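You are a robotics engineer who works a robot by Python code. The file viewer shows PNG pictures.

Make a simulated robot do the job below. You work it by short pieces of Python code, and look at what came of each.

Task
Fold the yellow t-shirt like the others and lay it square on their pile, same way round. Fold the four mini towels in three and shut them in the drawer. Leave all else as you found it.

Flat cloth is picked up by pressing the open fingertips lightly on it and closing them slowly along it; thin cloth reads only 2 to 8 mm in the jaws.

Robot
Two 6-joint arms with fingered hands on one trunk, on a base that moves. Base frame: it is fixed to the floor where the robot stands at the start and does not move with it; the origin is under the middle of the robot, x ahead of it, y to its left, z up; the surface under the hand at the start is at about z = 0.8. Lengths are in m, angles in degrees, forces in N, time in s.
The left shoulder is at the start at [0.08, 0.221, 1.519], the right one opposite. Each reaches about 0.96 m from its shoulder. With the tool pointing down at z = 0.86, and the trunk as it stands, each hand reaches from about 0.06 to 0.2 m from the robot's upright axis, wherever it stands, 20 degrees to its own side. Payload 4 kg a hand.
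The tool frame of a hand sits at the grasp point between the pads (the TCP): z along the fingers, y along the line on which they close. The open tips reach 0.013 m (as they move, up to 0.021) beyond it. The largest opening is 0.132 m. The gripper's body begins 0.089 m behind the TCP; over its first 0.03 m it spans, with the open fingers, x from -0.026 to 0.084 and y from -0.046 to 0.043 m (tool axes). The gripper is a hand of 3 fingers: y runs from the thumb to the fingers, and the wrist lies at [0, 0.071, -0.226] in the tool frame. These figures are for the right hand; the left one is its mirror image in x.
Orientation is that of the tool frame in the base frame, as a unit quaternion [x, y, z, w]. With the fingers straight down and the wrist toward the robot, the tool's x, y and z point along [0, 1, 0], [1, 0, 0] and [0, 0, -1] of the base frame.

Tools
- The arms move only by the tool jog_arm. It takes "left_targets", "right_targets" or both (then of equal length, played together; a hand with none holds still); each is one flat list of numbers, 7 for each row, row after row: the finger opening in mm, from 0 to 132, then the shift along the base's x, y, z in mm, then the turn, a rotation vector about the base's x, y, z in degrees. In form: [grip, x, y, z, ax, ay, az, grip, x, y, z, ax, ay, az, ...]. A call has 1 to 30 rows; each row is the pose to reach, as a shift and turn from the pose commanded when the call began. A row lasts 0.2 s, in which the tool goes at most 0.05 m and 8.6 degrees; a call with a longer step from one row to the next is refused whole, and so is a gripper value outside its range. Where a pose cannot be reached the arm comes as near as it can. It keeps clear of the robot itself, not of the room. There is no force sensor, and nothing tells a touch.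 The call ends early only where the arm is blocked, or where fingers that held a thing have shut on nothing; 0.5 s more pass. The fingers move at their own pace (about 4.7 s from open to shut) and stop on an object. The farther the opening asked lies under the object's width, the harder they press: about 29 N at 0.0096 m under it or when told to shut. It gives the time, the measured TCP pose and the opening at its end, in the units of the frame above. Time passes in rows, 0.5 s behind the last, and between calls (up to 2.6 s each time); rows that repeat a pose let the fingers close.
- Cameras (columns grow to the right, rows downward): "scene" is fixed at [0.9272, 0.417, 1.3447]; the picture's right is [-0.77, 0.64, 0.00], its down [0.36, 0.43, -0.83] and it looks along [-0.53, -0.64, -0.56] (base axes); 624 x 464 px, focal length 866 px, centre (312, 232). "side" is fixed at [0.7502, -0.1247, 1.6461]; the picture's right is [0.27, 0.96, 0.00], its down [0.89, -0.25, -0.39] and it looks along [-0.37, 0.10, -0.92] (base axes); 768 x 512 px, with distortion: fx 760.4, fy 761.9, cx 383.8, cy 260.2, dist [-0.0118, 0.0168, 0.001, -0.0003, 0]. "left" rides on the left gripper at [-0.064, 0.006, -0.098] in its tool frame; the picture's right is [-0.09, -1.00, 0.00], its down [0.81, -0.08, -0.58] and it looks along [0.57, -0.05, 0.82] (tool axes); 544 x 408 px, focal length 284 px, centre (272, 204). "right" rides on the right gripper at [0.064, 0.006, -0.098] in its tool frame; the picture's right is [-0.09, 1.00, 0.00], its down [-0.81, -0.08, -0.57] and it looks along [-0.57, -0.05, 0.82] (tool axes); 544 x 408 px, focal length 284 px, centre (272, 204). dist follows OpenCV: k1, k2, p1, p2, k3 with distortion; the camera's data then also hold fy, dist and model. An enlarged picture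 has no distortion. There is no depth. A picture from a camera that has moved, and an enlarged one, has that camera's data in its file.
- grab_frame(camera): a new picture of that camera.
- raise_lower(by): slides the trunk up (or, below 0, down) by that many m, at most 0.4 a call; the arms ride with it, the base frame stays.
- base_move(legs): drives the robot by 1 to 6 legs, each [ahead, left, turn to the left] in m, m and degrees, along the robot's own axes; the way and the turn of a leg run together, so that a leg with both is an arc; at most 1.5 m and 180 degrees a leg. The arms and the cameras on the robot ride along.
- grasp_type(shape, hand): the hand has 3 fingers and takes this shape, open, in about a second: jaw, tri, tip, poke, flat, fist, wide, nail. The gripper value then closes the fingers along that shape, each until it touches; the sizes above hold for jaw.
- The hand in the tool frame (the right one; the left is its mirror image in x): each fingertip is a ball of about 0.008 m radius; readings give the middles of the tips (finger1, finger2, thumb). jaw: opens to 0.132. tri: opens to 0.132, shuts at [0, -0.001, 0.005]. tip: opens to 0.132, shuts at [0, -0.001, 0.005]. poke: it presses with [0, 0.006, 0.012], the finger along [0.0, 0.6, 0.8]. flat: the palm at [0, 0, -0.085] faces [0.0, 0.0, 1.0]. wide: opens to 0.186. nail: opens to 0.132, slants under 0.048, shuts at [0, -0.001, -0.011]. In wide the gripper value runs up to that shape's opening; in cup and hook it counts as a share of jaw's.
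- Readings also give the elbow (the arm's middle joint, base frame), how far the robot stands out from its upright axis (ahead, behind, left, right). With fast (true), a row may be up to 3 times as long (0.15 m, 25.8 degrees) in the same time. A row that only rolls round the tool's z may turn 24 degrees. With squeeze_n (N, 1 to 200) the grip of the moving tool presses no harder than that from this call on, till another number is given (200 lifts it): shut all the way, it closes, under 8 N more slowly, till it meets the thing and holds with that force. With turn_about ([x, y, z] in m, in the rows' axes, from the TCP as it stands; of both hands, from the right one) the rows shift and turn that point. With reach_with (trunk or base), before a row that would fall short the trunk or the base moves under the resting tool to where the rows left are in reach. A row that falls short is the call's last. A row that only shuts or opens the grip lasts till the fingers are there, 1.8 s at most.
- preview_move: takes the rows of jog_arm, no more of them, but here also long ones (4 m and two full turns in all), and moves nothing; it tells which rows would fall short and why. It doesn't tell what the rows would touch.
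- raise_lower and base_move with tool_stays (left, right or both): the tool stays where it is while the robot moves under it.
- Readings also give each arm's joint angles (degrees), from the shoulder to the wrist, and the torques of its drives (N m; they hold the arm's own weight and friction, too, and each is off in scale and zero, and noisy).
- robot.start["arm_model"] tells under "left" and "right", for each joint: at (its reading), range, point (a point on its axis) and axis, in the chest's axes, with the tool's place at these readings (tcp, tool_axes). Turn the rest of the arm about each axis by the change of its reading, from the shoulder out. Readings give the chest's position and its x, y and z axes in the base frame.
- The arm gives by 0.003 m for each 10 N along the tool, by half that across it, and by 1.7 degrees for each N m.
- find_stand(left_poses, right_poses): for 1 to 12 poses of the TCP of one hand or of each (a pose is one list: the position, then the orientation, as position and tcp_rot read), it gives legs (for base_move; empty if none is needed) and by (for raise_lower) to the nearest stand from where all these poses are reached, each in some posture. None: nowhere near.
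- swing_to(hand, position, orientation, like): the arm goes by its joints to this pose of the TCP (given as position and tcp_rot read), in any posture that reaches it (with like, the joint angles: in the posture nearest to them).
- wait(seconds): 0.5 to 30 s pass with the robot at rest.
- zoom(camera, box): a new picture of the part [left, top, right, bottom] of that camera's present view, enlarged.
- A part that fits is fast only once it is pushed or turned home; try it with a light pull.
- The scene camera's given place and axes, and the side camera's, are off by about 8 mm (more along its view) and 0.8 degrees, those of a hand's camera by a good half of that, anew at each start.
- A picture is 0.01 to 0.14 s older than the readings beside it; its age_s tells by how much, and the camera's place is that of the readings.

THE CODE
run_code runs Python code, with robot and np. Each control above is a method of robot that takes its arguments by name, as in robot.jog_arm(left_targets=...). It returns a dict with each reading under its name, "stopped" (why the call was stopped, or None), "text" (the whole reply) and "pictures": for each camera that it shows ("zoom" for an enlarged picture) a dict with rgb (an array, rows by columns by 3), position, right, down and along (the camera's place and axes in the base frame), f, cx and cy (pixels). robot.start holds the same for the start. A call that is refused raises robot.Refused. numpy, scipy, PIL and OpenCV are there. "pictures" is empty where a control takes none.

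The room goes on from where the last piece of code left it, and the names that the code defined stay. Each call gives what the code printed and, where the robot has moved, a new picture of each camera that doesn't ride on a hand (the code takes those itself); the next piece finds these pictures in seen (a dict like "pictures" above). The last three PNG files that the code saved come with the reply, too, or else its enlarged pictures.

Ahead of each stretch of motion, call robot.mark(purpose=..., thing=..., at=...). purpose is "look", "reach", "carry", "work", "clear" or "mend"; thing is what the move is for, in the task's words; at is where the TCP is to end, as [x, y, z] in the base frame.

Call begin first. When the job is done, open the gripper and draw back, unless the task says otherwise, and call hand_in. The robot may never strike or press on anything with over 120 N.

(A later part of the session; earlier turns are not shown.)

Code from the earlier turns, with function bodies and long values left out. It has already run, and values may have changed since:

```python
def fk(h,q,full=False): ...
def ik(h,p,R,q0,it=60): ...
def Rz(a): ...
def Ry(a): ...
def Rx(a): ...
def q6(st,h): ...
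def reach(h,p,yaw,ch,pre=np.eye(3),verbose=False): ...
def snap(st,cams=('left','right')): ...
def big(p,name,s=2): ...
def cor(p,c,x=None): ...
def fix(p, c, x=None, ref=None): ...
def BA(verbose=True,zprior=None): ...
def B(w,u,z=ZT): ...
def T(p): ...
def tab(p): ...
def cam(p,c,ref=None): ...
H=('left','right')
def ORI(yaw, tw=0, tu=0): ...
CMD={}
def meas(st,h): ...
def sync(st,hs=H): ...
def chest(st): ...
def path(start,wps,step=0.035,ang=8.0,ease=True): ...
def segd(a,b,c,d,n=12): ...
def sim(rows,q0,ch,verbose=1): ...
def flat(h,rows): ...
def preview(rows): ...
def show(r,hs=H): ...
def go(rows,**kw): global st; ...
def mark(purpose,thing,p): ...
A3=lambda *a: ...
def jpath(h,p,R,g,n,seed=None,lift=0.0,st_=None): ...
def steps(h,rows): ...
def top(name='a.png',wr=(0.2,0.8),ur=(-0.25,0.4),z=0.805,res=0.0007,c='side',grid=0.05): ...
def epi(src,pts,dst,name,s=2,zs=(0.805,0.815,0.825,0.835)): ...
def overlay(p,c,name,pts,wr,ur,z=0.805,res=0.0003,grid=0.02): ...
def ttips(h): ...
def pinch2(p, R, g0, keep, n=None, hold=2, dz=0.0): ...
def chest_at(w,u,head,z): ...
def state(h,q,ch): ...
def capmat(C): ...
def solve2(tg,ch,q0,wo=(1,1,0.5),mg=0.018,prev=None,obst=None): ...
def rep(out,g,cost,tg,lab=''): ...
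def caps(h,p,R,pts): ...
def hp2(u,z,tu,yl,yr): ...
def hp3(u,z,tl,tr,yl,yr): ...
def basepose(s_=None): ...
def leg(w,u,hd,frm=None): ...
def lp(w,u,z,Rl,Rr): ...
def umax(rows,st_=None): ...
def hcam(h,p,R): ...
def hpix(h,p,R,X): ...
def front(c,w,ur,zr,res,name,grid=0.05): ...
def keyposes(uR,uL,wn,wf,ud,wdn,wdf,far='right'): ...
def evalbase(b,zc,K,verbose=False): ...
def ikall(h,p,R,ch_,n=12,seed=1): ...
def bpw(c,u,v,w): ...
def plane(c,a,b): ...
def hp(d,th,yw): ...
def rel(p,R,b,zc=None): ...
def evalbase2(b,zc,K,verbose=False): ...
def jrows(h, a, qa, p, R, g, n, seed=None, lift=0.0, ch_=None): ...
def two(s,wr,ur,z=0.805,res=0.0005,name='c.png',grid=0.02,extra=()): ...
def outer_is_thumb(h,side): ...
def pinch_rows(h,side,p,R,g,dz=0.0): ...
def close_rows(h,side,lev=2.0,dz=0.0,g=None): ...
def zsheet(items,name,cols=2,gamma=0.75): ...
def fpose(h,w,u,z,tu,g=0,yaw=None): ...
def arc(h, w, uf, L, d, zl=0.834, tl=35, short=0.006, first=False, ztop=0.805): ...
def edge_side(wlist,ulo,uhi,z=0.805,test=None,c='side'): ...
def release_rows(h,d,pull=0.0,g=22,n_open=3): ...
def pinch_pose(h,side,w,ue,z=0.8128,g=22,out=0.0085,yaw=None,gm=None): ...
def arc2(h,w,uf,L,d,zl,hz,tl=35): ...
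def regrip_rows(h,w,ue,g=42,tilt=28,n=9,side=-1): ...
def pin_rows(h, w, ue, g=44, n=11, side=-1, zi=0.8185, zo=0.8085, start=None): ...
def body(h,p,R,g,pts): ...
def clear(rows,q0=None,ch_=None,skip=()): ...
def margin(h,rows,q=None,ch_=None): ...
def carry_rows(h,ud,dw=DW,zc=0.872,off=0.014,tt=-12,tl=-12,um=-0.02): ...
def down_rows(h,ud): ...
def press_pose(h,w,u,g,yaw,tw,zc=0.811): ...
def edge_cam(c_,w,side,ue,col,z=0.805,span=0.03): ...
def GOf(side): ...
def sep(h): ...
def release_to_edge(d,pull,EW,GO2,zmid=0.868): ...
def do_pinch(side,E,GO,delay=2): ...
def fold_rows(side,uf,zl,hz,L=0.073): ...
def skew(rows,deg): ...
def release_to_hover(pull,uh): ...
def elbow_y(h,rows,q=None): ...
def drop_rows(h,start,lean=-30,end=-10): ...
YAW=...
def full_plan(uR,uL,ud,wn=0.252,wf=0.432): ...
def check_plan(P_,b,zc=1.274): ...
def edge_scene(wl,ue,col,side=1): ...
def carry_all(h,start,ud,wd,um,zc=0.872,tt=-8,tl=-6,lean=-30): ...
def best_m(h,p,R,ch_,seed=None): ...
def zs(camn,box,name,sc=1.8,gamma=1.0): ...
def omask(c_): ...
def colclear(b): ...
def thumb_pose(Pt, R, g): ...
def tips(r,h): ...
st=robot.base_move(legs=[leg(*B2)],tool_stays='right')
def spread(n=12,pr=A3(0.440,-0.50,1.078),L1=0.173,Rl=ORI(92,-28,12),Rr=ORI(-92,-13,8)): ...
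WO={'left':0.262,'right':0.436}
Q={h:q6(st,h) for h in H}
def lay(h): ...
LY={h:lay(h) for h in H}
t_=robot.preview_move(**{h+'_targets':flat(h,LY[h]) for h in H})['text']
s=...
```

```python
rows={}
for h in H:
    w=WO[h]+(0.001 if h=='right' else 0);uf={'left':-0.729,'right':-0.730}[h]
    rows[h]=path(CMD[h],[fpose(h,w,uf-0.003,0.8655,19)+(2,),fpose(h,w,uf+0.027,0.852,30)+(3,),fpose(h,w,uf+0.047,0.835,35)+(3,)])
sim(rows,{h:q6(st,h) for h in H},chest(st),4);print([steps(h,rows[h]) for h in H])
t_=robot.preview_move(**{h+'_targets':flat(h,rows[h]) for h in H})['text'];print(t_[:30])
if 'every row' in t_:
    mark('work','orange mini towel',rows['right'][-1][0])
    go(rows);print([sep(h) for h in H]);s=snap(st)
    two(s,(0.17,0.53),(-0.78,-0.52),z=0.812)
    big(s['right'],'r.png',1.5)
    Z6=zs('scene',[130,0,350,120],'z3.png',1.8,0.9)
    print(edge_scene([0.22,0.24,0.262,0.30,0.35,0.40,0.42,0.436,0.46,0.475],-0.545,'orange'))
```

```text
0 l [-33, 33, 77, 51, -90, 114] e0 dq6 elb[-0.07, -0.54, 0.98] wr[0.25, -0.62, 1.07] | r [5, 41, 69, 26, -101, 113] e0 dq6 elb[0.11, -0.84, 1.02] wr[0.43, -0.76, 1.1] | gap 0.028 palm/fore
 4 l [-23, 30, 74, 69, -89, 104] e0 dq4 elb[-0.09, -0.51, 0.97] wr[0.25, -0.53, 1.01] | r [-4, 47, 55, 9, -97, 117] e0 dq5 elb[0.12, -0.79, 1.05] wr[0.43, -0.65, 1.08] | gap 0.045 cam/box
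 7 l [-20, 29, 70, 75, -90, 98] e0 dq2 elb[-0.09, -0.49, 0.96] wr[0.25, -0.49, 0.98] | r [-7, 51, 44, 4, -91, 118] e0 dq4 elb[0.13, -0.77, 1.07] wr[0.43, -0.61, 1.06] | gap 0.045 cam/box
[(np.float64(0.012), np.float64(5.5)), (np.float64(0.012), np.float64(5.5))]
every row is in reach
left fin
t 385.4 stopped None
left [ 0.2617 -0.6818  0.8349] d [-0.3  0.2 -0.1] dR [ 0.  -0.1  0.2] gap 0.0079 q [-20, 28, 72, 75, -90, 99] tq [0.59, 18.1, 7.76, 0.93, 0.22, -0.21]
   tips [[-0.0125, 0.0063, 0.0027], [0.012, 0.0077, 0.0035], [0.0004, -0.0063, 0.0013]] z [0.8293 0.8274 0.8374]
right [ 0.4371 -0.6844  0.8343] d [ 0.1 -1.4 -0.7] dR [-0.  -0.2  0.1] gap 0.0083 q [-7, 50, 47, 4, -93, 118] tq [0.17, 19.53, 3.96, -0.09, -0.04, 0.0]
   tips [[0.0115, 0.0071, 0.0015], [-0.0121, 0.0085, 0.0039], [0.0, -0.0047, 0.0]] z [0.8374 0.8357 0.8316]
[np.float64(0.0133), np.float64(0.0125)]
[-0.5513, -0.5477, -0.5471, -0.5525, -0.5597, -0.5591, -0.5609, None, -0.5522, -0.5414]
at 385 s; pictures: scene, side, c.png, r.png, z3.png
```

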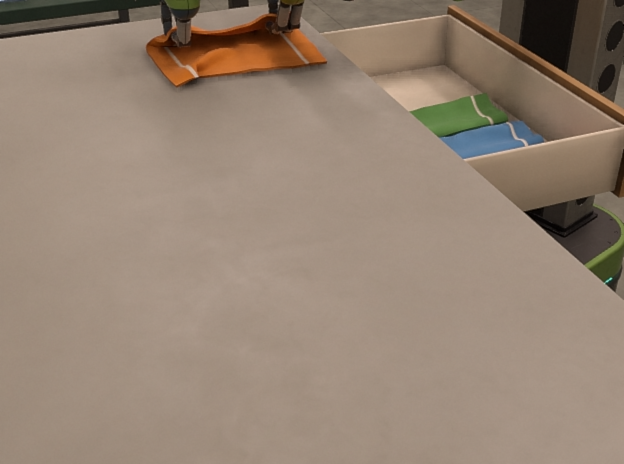

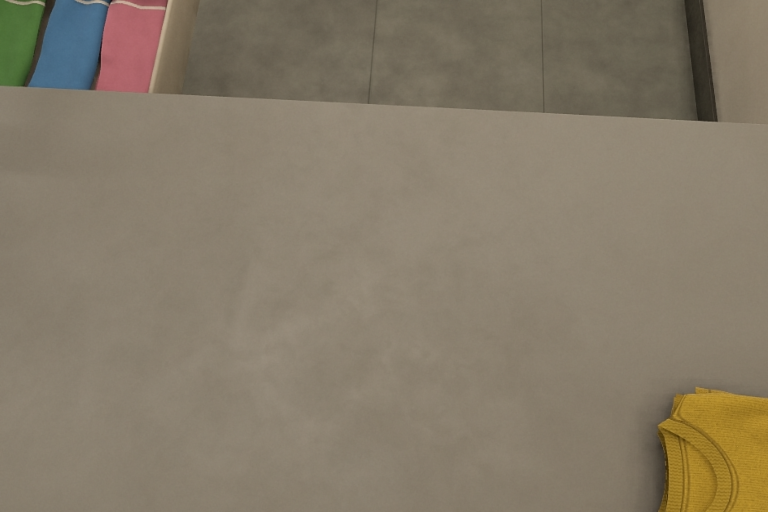

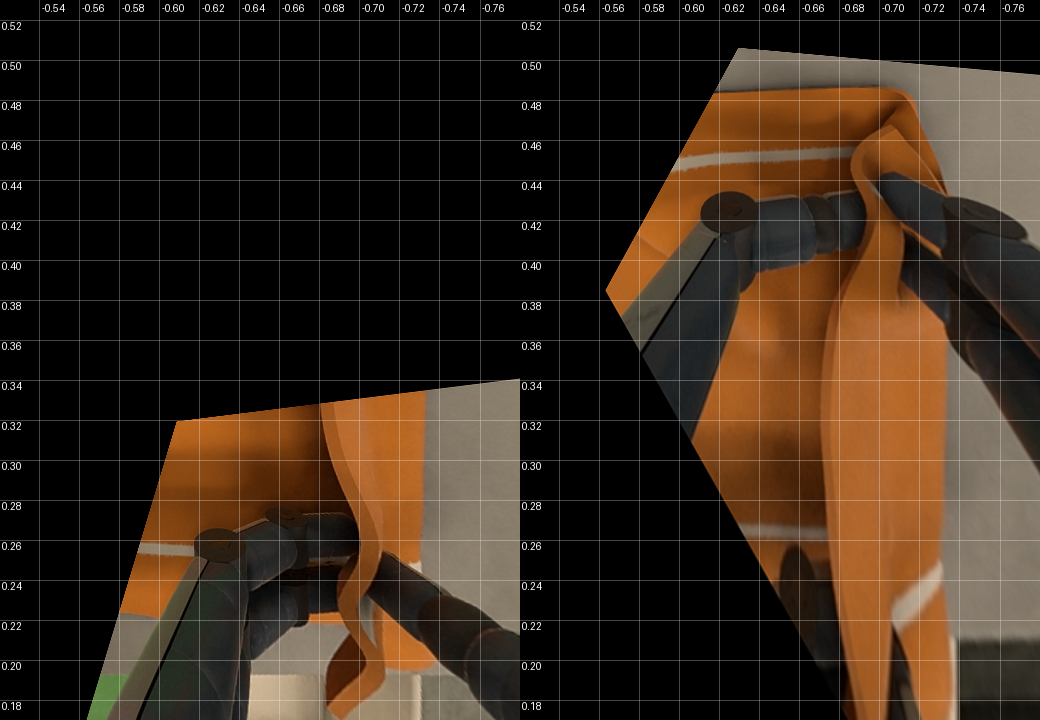

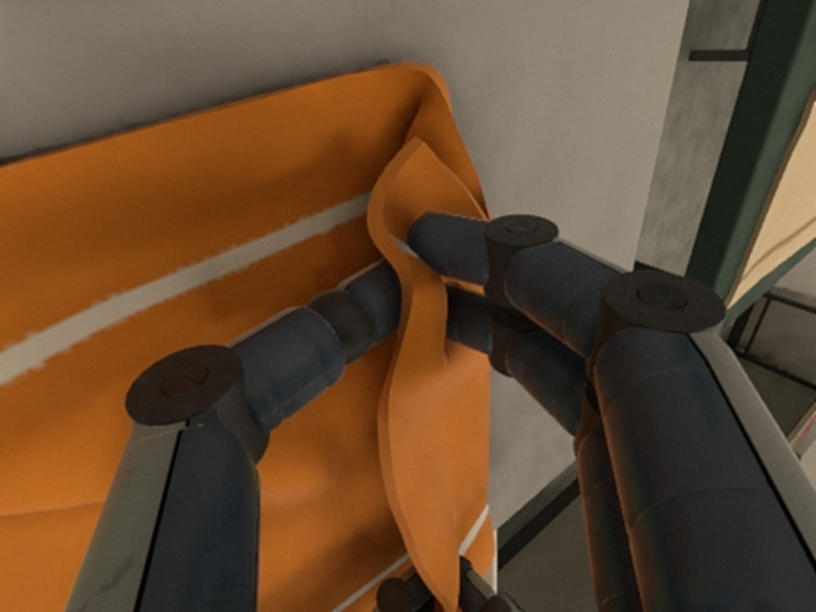

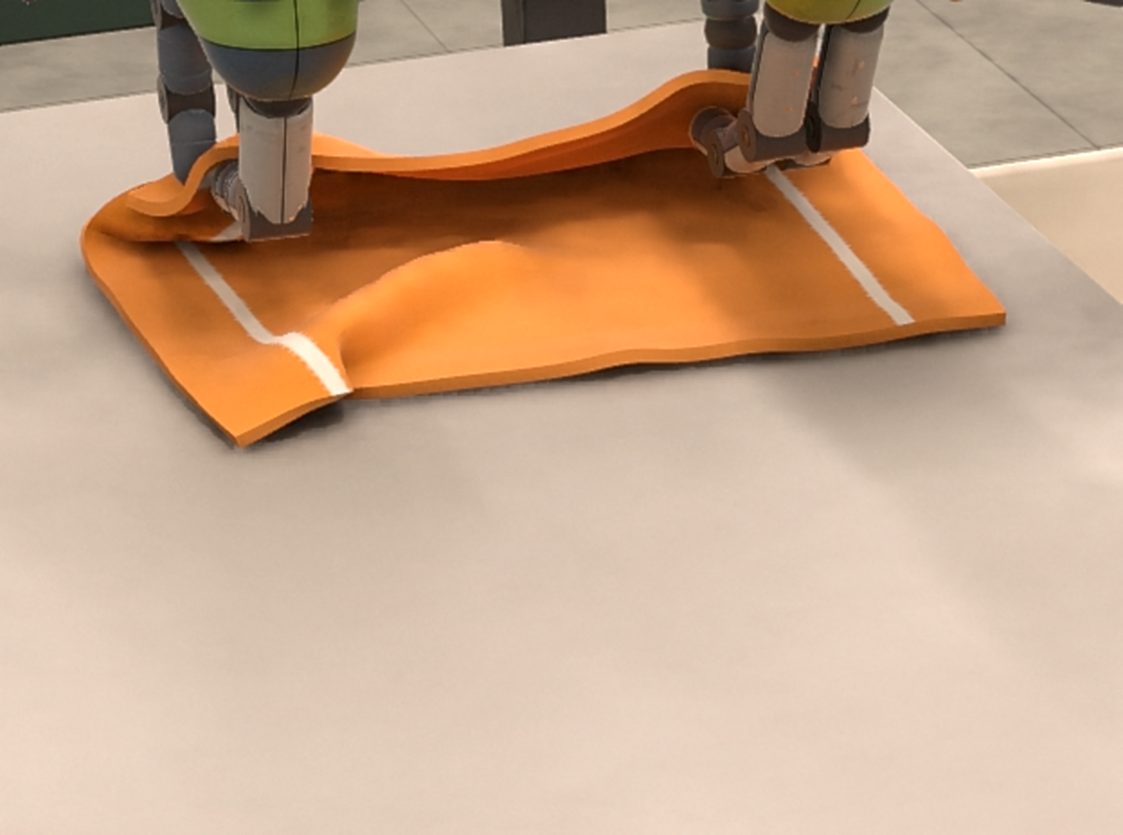

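```python
GO=GOf(1)
for w in (0.45,0.462,0.47):
    P_=pinch_pose('right',1,w,-0.546,g=GO['right'])
    print(w,best_m('right',P_[0],P_[1],chest(st),q6(st,'right')),best_m('right',P_[0]+[0,0,0.032],P_[1],chest(st),q6(st,'right')))
rows=release_to_edge(1,{'left':0.0,'right':0.0},{'left':(0.262,-0.5465),'right':(0.460,-0.547)},GO)
print([steps(h,rows[h]) for h in H],[margin(h,rows[h]) for h in H]);sim(rows,{h:q6(st,h) for h in H},chest(st),4)
for h in H:print([r[0].round(3).tolist() for r in rows[h]])
```

```text
0.45 (np.float64(31.0), [-6, 55, 33, 32, -73, 112], [0.14, -0.76, 1.09]) (np.float64(37.0), [-6, 54, 40, 31, -78, 116], [0.14, -0.76, 1.09])
0.462 (np.float64(18.0), [-6, 62, 20, 33, -68, 108], [0.16, -0.76, 1.13]) (np.float64(31.0), [-6, 58, 33, 32, -75, 113], [0.15, -0.76, 1.11])
0.47 (np.float64(10.0), [-5, 64, 16, 34, -66, 107], [0.16, -0.76, 1.14]) (np.float64(23.0), [-5, 62, 25, 32, -72, 111], [0.16, -0.76, 1.13])
[(np.float64(0.024), np.float64(7.5)), (np.float64(0.023), np.float64(7.5))] [np.float64(10.3), np.float64(23.2)]
 0 l [-20, 29, 70, 75, -90, 98] e0 dq2 elb[-0.09, -0.49, 0.96] wr[0.25, -0.49, 0.98] | r [-7, 51, 44, 4, -92, 118] e0 dq3 elb[0.13, -0.77, 1.07] wr[0.43, -0.61, 1.06] | gap 0.045 cam/box
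 4 l [-19, 29, 70, 75, -90, 99] e0 dq0 elb[-0.09, -0.49, 0.96] wr[0.25, -0.49, 0.98] | r [-7, 52, 42, 4, -91, 119] e0 dq1 elb[0.13, -0.76, 1.07] wr[0.43, -0.6, 1.06] | gap 0.045 cam/box
 8 l [-17, 30, 77, 69, -97, 104] e0 dq7 elb[-0.09, -0.48, 0.97] wr[0.25, -0.46, 1.03] | r [-9, 54, 43, 10, -91, 121] e0 dq7 elb[0.13, -0.75, 1.09] wr[0.43, -0.59, 1.1] | gap 0.045 cam/box
12 l [-18, 31, 82, 49, -104, 106] e0 dq5 elb[-0.08, -0.48, 0.97] wr[0.25, -0.47, 1.07] | r [-7, 56, 40, 27, -80, 118] e0 dq4 elb[0.14, -0.76, 1.09] wr[0.45, -0.61, 1.09] | gap 0.059 cam/box
13 l [-19, 31, 81, 44, -104, 105] e0 dq5 elb[-0.08, -0.49, 0.97] wr[0.25, -0.48, 1.07] | r [-6, 57, 34, 32, -76, 114] e0 dq6 elb[0.15, -0.76, 1.1] wr[0.46, -0.61, 1.08] | gap 0.068 cam/box
[[0.262, -0.682, 0.835], [0.262, -0.682, 0.835], [0.262, -0.679, 0.836], [0.262, -0.677, 0.837], [0.262, -0.674, 0.837], [0.261, -0.67, 0.842], [0.261, -0.661, 0.848], [0.261, -0.649, 0.854], [0.262, -0.627, 0.863], [0.262, -0.604, 0.868], [0.262, -0.589, 0.867], [0.262, -0.576, 0.864], [0.262, -0.566, 0.856], [0.262, -0.56, 0.845]]
[[0.437, -0.683, 0.835], [0.437, -0.683, 0.835], [0.437, -0.68, 0.836], [0.437, -0.678, 0.837], [0.437, -0.675, 0.837], [0.437, -0.671, 0.842], [0.437, -0.662, 0.848], [0.437, -0.65, 0.854], [0.437, -0.629, 0.863], [0.437, -0.607, 0.868], [0.439, -0.592, 0.867], [0.444, -0.579, 0.864], [0.451, -0.57, 0.856], [0.46, -0.564, 0.845]]
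at 385 s; pictures: none, as the robot has not moved
```

```python
t_=robot.preview_move(**{h+'_targets':flat(h,rows[h]) for h in H})['text'];print(t_[:30])
if 'every row' in t_:
    mark('reach','orange mini towel',rows['right'][-1][0]);go(rows);Wp={'left':0.262,'right':0.460}
    s=snap(st);two(s,(0.17,0.53),(-0.76,-0.50),z=0.808)
    Z6=zs('scene',[130,0,350,120],'z3.png',1.8,0.9);big(s['right'],'r.png',1.5)
    for h in H:print(edge_cam(cam(s[h],h),Wp[h]+np.array([-0.04,-0.025,-0.012,0,0.012,0.02]),1,-0.55,'orange'))
```

```text
every row is in reach
left fin
t 389.5 stopped None
left [ 0.2617 -0.5589  0.8452] d [-0.2  0.8  0.4] dR [ 0.1  0.1 -0.1] gap 0.0266 q [-19, 30, 83, 44, -105, 105] tq [0.87, 18.6, 7.44, 0.58, 0.32, -0.13]
   tips [[-0.012, 0.0204, 0.005], [0.0126, 0.0206, 0.0051], [0.0003, -0.0235, 0.0033]] z [0.8399 0.839  0.8427]
right [ 0.4604 -0.565   0.8438] d [ 0.4 -1.4 -1. ] dR [ 0.2 -0.1  0.2] gap 0.0302 q [-6, 55, 39, 31, -78, 115] tq [0.66, 20.21, 4.37, 0.31, 0.14, 0.01]
   tips [[0.0113, 0.0235, 0.0046], [-0.0116, 0.0239, 0.0045], [0.0, -0.0244, 0.0047]] z [0.8413 0.8413 0.8371]
[-0.5458, -0.5455, -0.5458, -0.5464, -0.547, -0.5482]
[-0.5614, None, -0.544, -0.5434, -0.5416, -0.571]
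at 389 s; pictures: scene, side, c.png, z3.png, r.png
```

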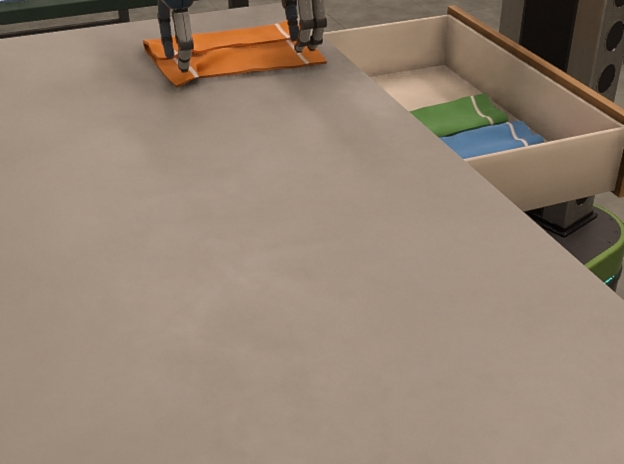

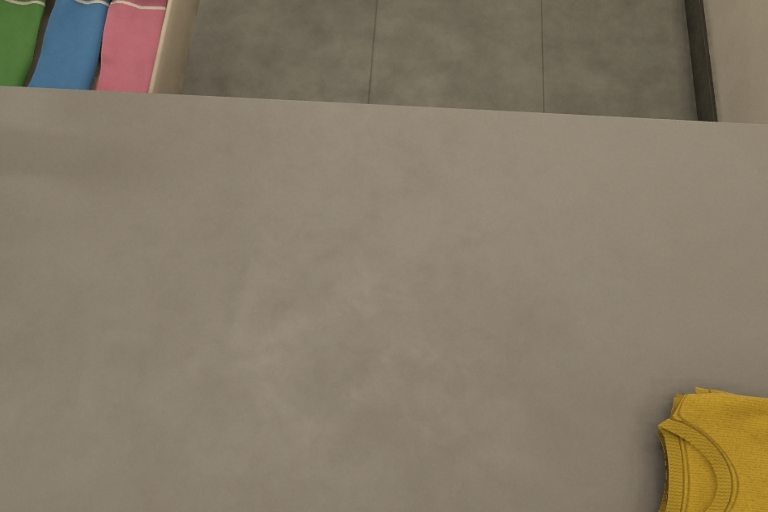

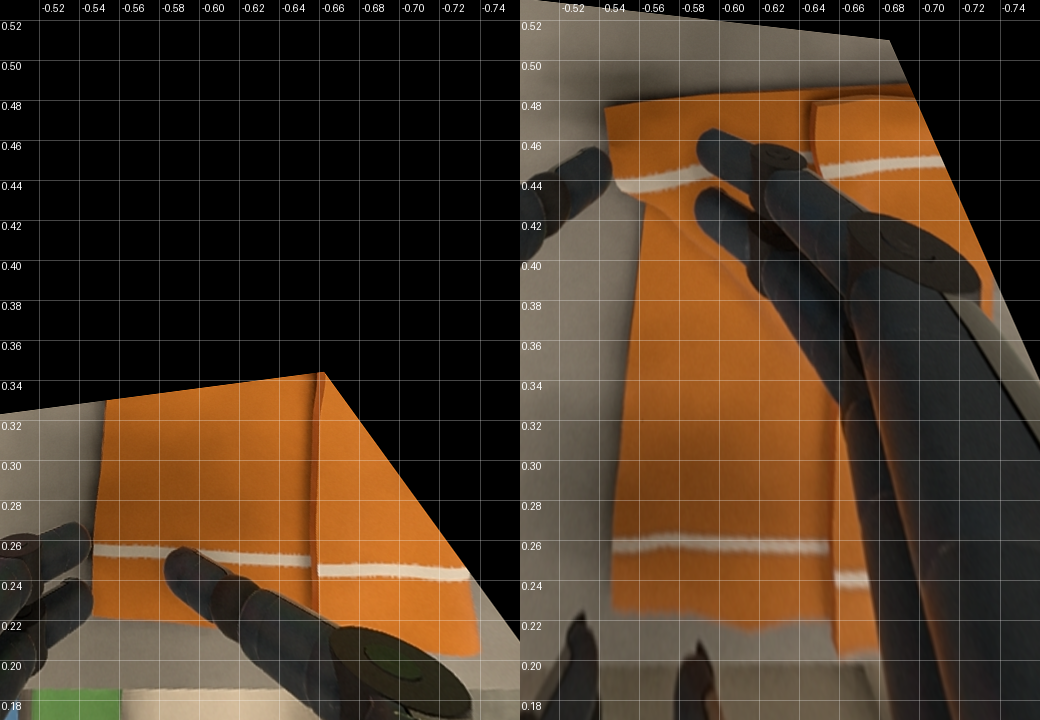

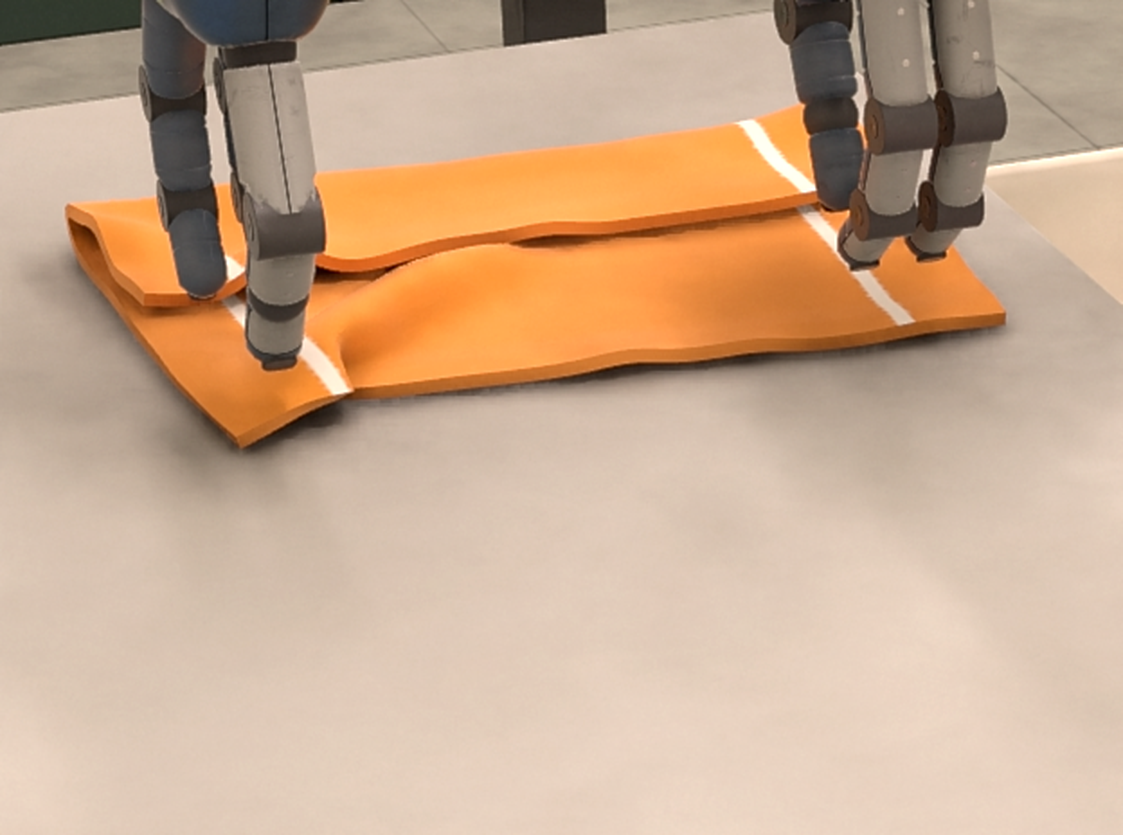

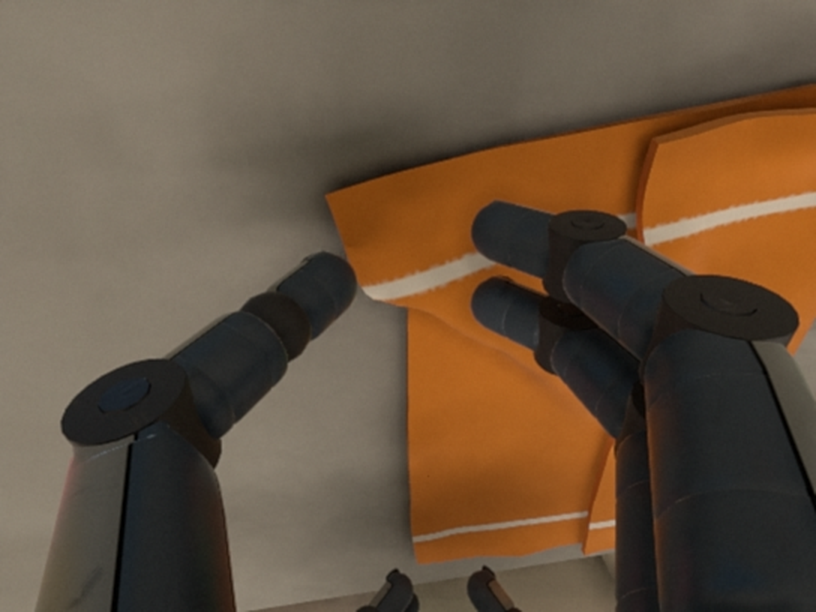

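```python
mark('work','orange mini towel',A3(0.461,-0.575,0.813))
ok=do_pinch(1,{'left':(0.262,-0.5464),'right':(0.461,-0.5445)},GO)
s=snap(st);big(s['right'],'r.png',1.5)
rows=fold_rows(1,{'left':-0.636,'right':-0.636},0.847,0.055)
n=len(rows['left']);f=np.clip(np.arange(1,n+1)/7,0,1);f=f*f*(3-2*f)
dw={'left':-0.006,'right':0.011}
rows={h:[(p+[dw[h]*f[i],0,0],R,g) for i,(p,R,g) in enumerate(rows[h])] for h in H}
print([margin(h,rows[h]) for h in H],[steps(h,rows[h]) for h in H]);sim(rows,{h:q6(st,h) for h in H},chest(st),3)
t_=robot.preview_move(**{h+'_targets':flat(h,rows[h]) for h in H})['text'];print(t_[:30])
Z6=zs('scene',[130,0,350,120],'z3.png',1.8,0.9)
```

```text
t 393.4 stopped None
left [ 0.2617 -0.5769  0.813 ] d [-0.8 -0.   0.2] dR [-0.  -0.2 -0.1] gap 0.0086 q [-21, 29, 80, 43, -100, 103] tq [0.53, 17.66, 6.96, 0.52, 0.2, -0.14]
   tips [[-0.0118, 0.0079, 0.0038], [0.0118, 0.0082, 0.0034], [-0.0007, -0.0056, 0.0003]] z [0.8094 0.8089 0.8129]
right [ 0.4602 -0.5768  0.8153] d [-0.2  0.4  2.5] dR [ 0.  -0.1 -0.4] gap 0.0108 q [-5, 54, 35, 32, -74, 112] tq [0.88, 17.59, 2.6, 0.05, 0.12, -0.05]
   tips [[0.0123, 0.0092, 0.0026], [-0.0122, 0.0081, 0.0035], [-0.0001, -0.0074, 0.0003]] z [0.8136 0.8125 0.8144]
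sep [np.float64(0.0137), np.float64(0.0161)]
[np.float64(8.0), np.float64(28.8)] [(np.float64(0.015), np.float64(4.0)), (np.float64(0.015), np.float64(4.0))]
 0 l [-21, 30, 79, 42, -101, 104] e0 dq1 elb[-0.08, -0.5, 0.97] wr[0.25, -0.5, 1.05] | r [-4, 55, 35, 35, -75, 111] e0 dq3 elb[0.14, -0.78, 1.09] wr[0.46, -0.64, 1.05] | gap 0.068 cam/box
 3 l [-27, 32, 83, 32, -105, 110] e0 dq4 elb[-0.07, -0.52, 0.98] wr[0.25, -0.56, 1.09] | r [2, 49, 48, 45, -81, 110] e0 dq4 elb[0.14, -0.81, 1.06] wr[0.46, -0.7, 1.07] | gap 0.078 cam/box
 6 l [-35, 35, 81, 19, -107, 114] e0 dq4 elb[-0.07, -0.56, 0.99] wr[0.25, -0.64, 1.11] | r [8, 46, 54, 58, -83, 106] e0 dq4 elb[0.13, -0.85, 1.04] wr[0.47, -0.78, 1.06] | gap 0.070 flange/fore
 9 l [-42, 39, 72, 8, -104, 116] e0 dq4 elb[-0.06, -0.59, 1.0] wr[0.25, -0.72, 1.09] | r [14, 43, 52, 69, -85, 99] e0 dq4 elb[0.13, -0.88, 1.03] wr[0.47, -0.84, 1.02] | gap 0.052 flange/fore
12 l [-46, 41, 64, 3, -101, 118] e0 dq3 elb[-0.06, -0.61, 1.02] wr[0.25, -0.76, 1.07] | r [17, 43, 48, 75, -86, 93] e0 dq2 elb[0.13, -0.89, 1.03] wr[0.47, -0.88, 0.99] | gap 0.036 wrist/fore
every row is in reach
left fin
at 393 s; pictures: scene, side, r.png, z3.png
```

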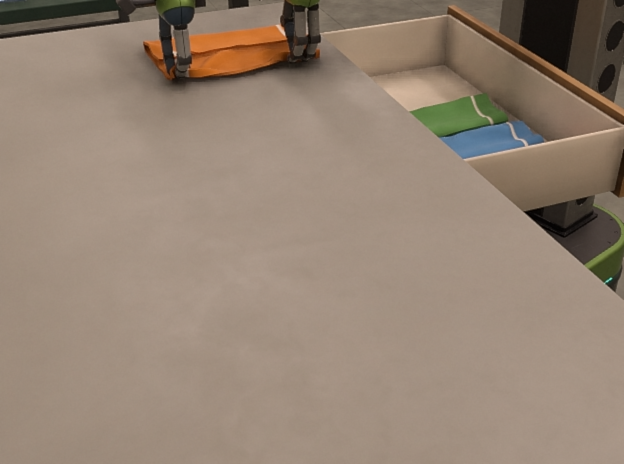

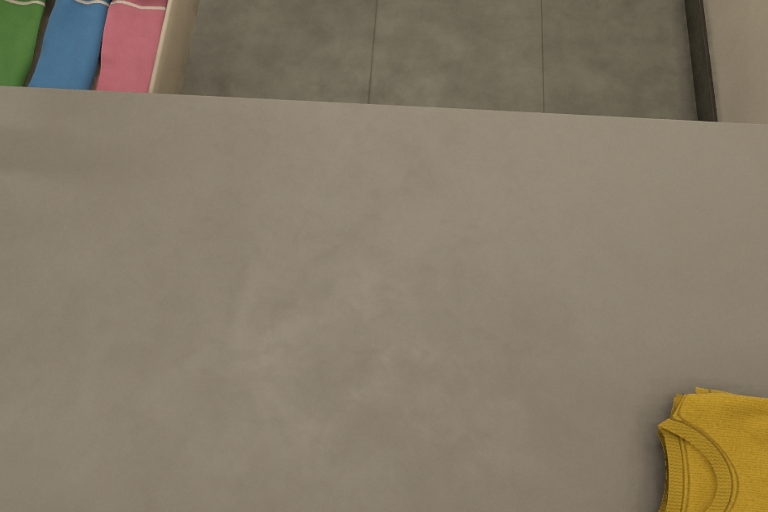

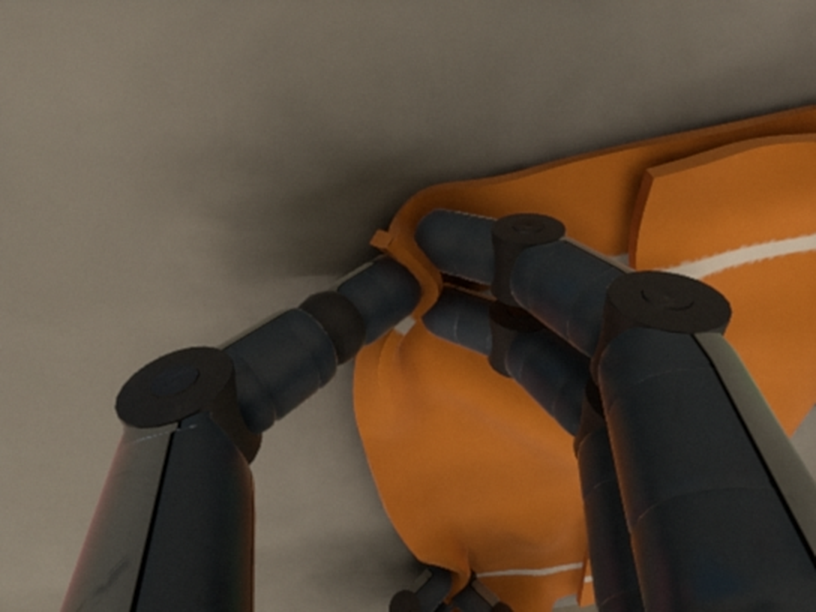

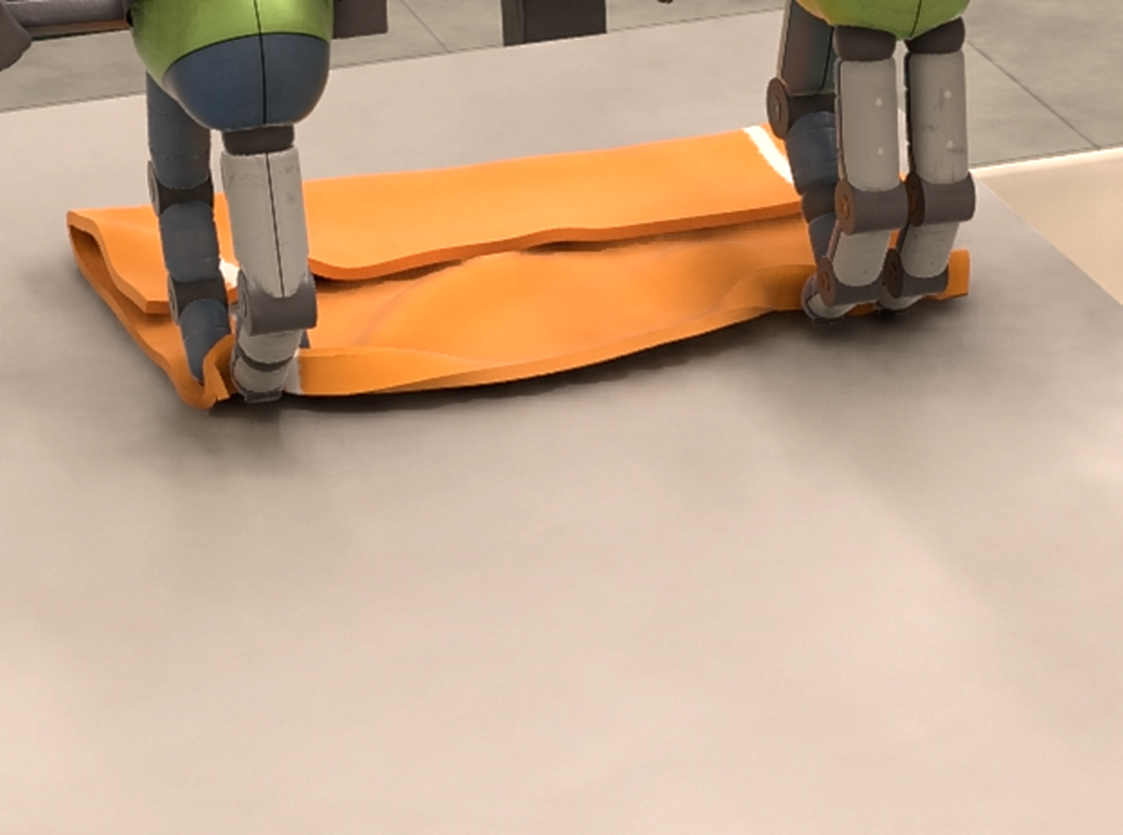

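```python
rows=fold_rows(1,{'left':-0.636,'right':-0.635},0.847,0.055)
dw={'left':-0.006,'right':0.006}
rows={h:[(p+[dw[h]*f[i],0,0],R,g) for i,(p,R,g) in enumerate(rows[h])] for h in H}
t_=robot.preview_move(**{h+'_targets':flat(h,rows[h]) for h in H})['text'];print(t_[:30])
if 'every row' in t_:
    mark('work','orange mini towel',rows['right'][-1][0]);go(rows);print([sep(h) for h in H])
    s=snap(st);big(s['right'],'r.png',1.5);two(s,(0.17,0.53),(-0.80,-0.56),z=0.812)
    Z6=zs('scene',[130,0,350,120],'z3.png',1.8,0.9)
```

```text
every row is in reach
left fin
t 396.7 stopped None
left [ 0.2567 -0.6917  0.8467] d [ 0.3 -0.7 -0.3] dR [-0.3 -0.2 -0.1] gap 0.0079 q [-46, 40, 67, 3, -101, 118] tq [0.27, 21.56, 7.56, 0.01, 0.24, -0.14]
   tips [[-0.0117, 0.0088, 0.0031], [0.0118, 0.0082, 0.0034], [-0.0007, -0.0056, 0.0003]] z [0.8498 0.8479 0.8433]
right [ 0.4655 -0.6884  0.8473] d [-0.9 -0.4  0.3] dR [-0.  -0.1 -0.2] gap 0.0104 q [17, 40, 54, 75, -86, 96] tq [0.56, 17.27, 3.83, 0.79, 0.15, -0.08]
   tips [[0.0125, 0.0081, 0.003], [-0.0118, 0.0077, 0.003], [0.0003, -0.0068, 0.0015]] z [0.84   0.8407 0.85  ]
[np.float64(0.0141), np.float64(0.0147)]
at 397 s; pictures: scene, side, r.png, c.png, z3.png
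```

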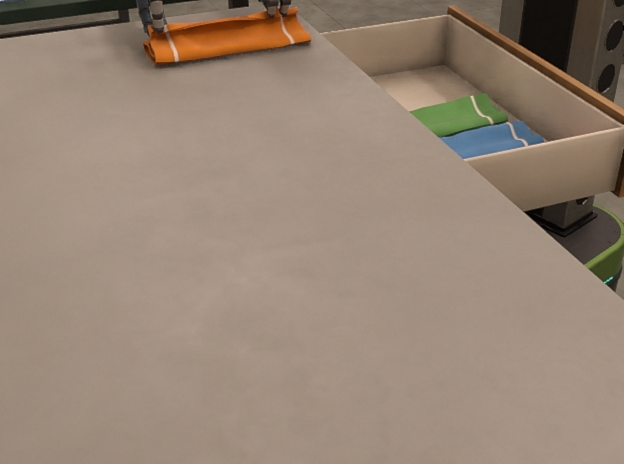

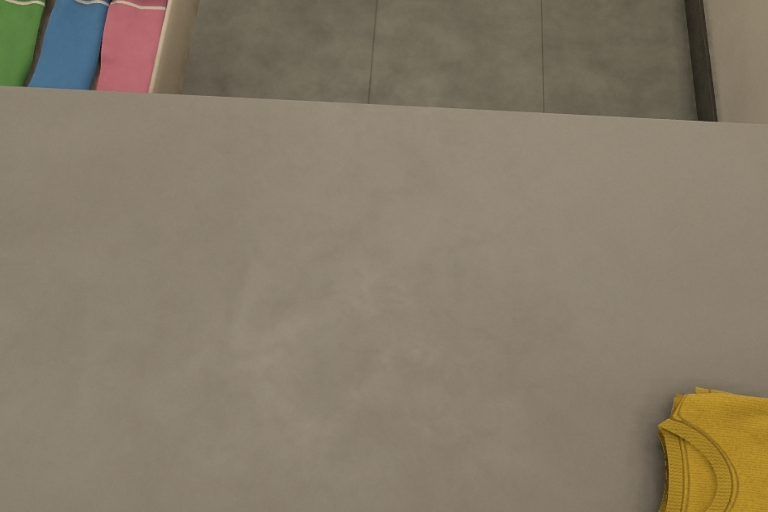

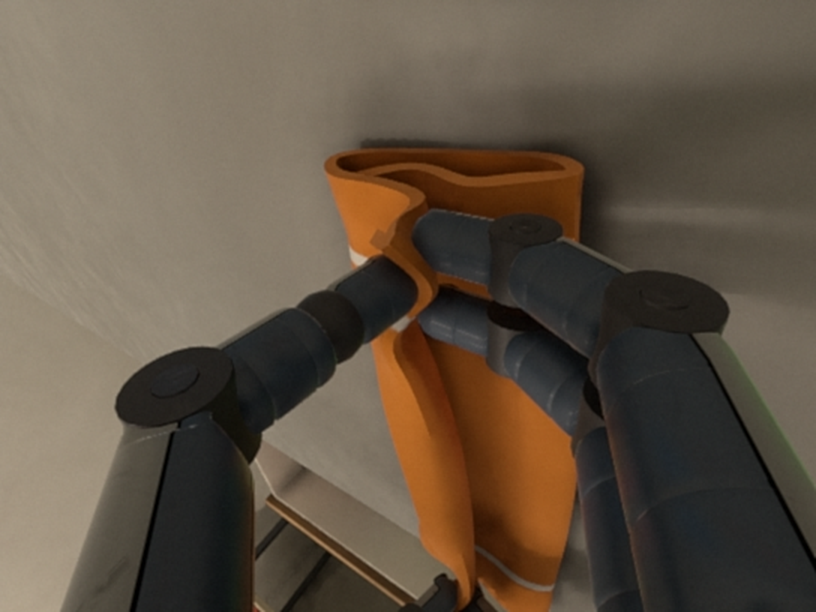

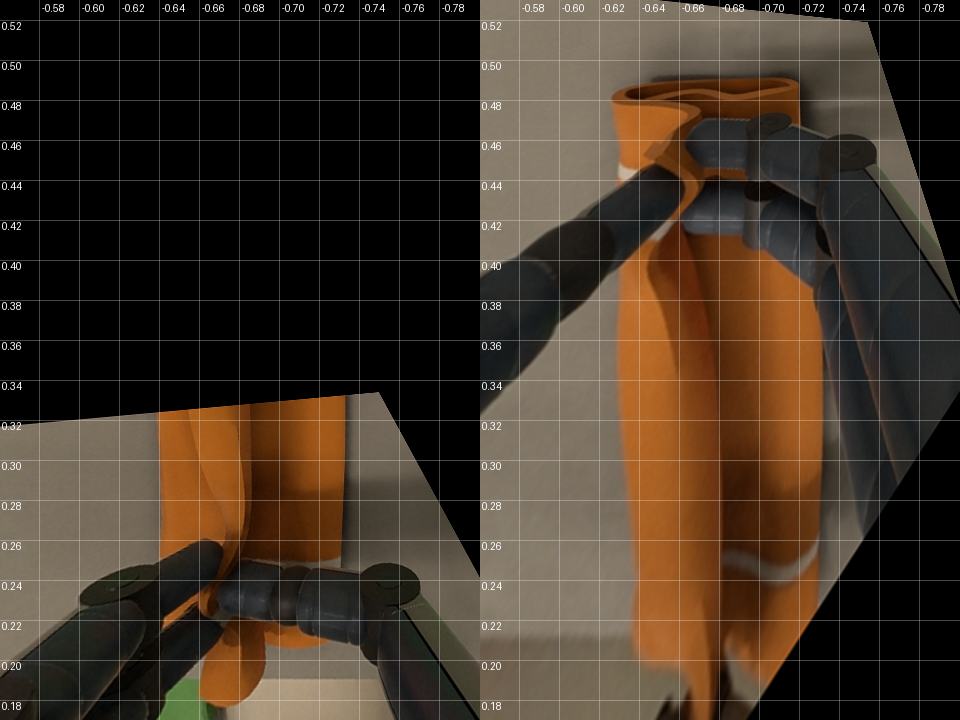

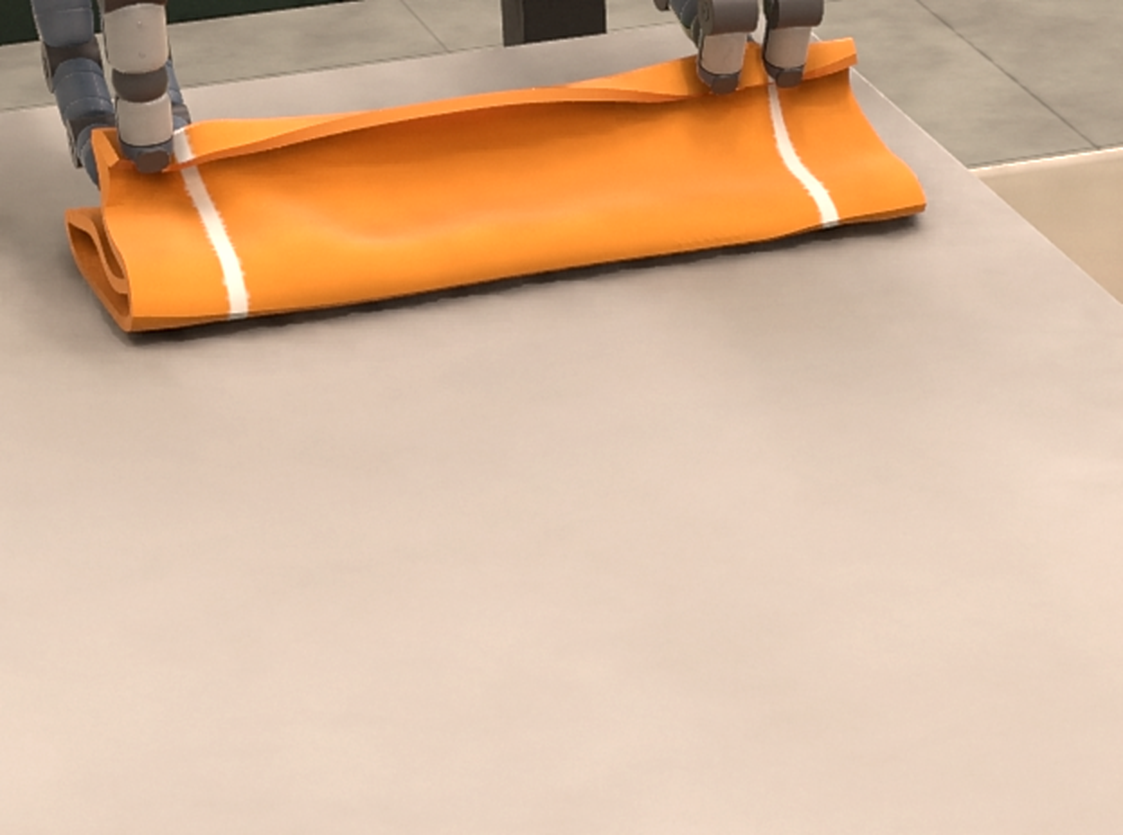

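```python
rows=release_to_hover(0.010,{'left':-0.726,'right':-0.723})
for h,wt in (('left',0.254),('right',0.434)):
    n=len(rows[h]);d_=wt-rows[h][-1][0][0];f_=np.clip((np.arange(n)-(n-6))/5,0,1)
    rows[h]=[(p+[d_*f_[i],0,0],R,g) for i,(p,R,g) in enumerate(rows[h])]
sim(rows,{h:q6(st,h) for h in H},chest(st),3);print([margin(h,rows[h]) for h in H],[steps(h,rows[h]) for h in H])
t_=robot.preview_move(**{h+'_targets':flat(h,rows[h]) for h in H})['text'];print(t_[:30])
if 'every row' in t_:
    mark('clear','orange mini towel',rows['right'][-1][0]);go(rows)
    s=snap(st);two(s,(0.17,0.53),(-0.82,-0.58),z=0.812)
    Z6=zs('scene',[130,0,350,120],'z3.png',1.8,0.9)
    for h in H:print(edge_cam(cam(s[h],h),CMD[h][0][0]+np.array([-0.012,0,0.012,0.025]),-1,-0.735,'orange',z=0.812))
```

```text
0 l [-46, 41, 64, 3, -100, 118] e0 dq2 elb[-0.06, -0.62, 1.02] wr[0.25, -0.77, 1.07] | r [17, 41, 50, 75, -87, 94] e0 dq3 elb[0.12, -0.9, 1.02] wr[0.46, -0.88, 0.99] | gap 0.036 wrist/fore
 3 l [-47, 42, 63, 3, -100, 119] e0 dq0 elb[-0.06, -0.62, 1.02] wr[0.25, -0.78, 1.07] | r [18, 41, 50, 75, -88, 94] e0 dq0 elb[0.12, -0.9, 1.02] wr[0.46, -0.89, 0.99] | gap 0.033 wrist/fore
 6 l [-49, 45, 60, 3, -99, 121] e0 dq1 elb[-0.05, -0.63, 1.03] wr[0.25, -0.8, 1.08] | r [20, 41, 52, 75, -90, 95] e0 dq1 elb[0.12, -0.91, 1.02] wr[0.46, -0.91, 1.0] | gap 0.024 flange/fore
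 9 l [-47, 43, 66, 10, -100, 121] e0 dq3 elb[-0.05, -0.62, 1.03] wr[0.24, -0.78, 1.1] | r [19, 39, 63, 68, -92, 102] e0 dq5 elb[0.11, -0.9, 1.0] wr[0.45, -0.9, 1.04] | gap 0.030 flange/fore
12 l [-42, 38, 74, 23, -98, 119] e0 dq5 elb[-0.06, -0.59, 1.0] wr[0.24, -0.71, 1.09] | r [14, 36, 71, 53, -94, 109] e0 dq5 elb[0.1, -0.88, 0.99] wr[0.43, -0.85, 1.06] | gap 0.036 palm/fore
[np.float64(14.4), np.float64(20.7)] [(np.float64(0.013), np.float64(5.0)), (np.float64(0.013), np.float64(5.0))]
every row is in reach
left fin
t 400.5 stopped None
left [ 0.2537 -0.727   0.8578] d [-0.3 -1.  -0.2] dR [-0.  -0.5  0.3] gap 0.0418 q [-42, 37, 76, 23, -98, 120] tq [0.6, 20.7, 7.62, 0.23, 0.37, -0.15]
   tips [[-0.012, 0.0301, 0.0062], [0.0126, 0.0299, 0.0059], [-0.0004, -0.0321, 0.0027]] z [0.8596 0.8586 0.8475]
right [ 0.4338 -0.723   0.8583] d [-0.2  0.   0.3] dR [-0.1  0.1 -0.1] gap 0.0414 q [14, 36, 73, 53, -95, 110] tq [-0.01, 16.72, 3.73, 0.56, 0.38, -0.05]
   tips [[0.0117, 0.0302, 0.0064], [-0.012, 0.0299, 0.0065], [0.0, -0.0319, 0.0046]] z [0.8447 0.8449 0.8615]
[-0.732, -0.732, -0.7311, -0.7314]
[-0.726, -0.7242, -0.7227, -0.7221]
at 400 s; pictures: scene, side, c.png, z3.png
```

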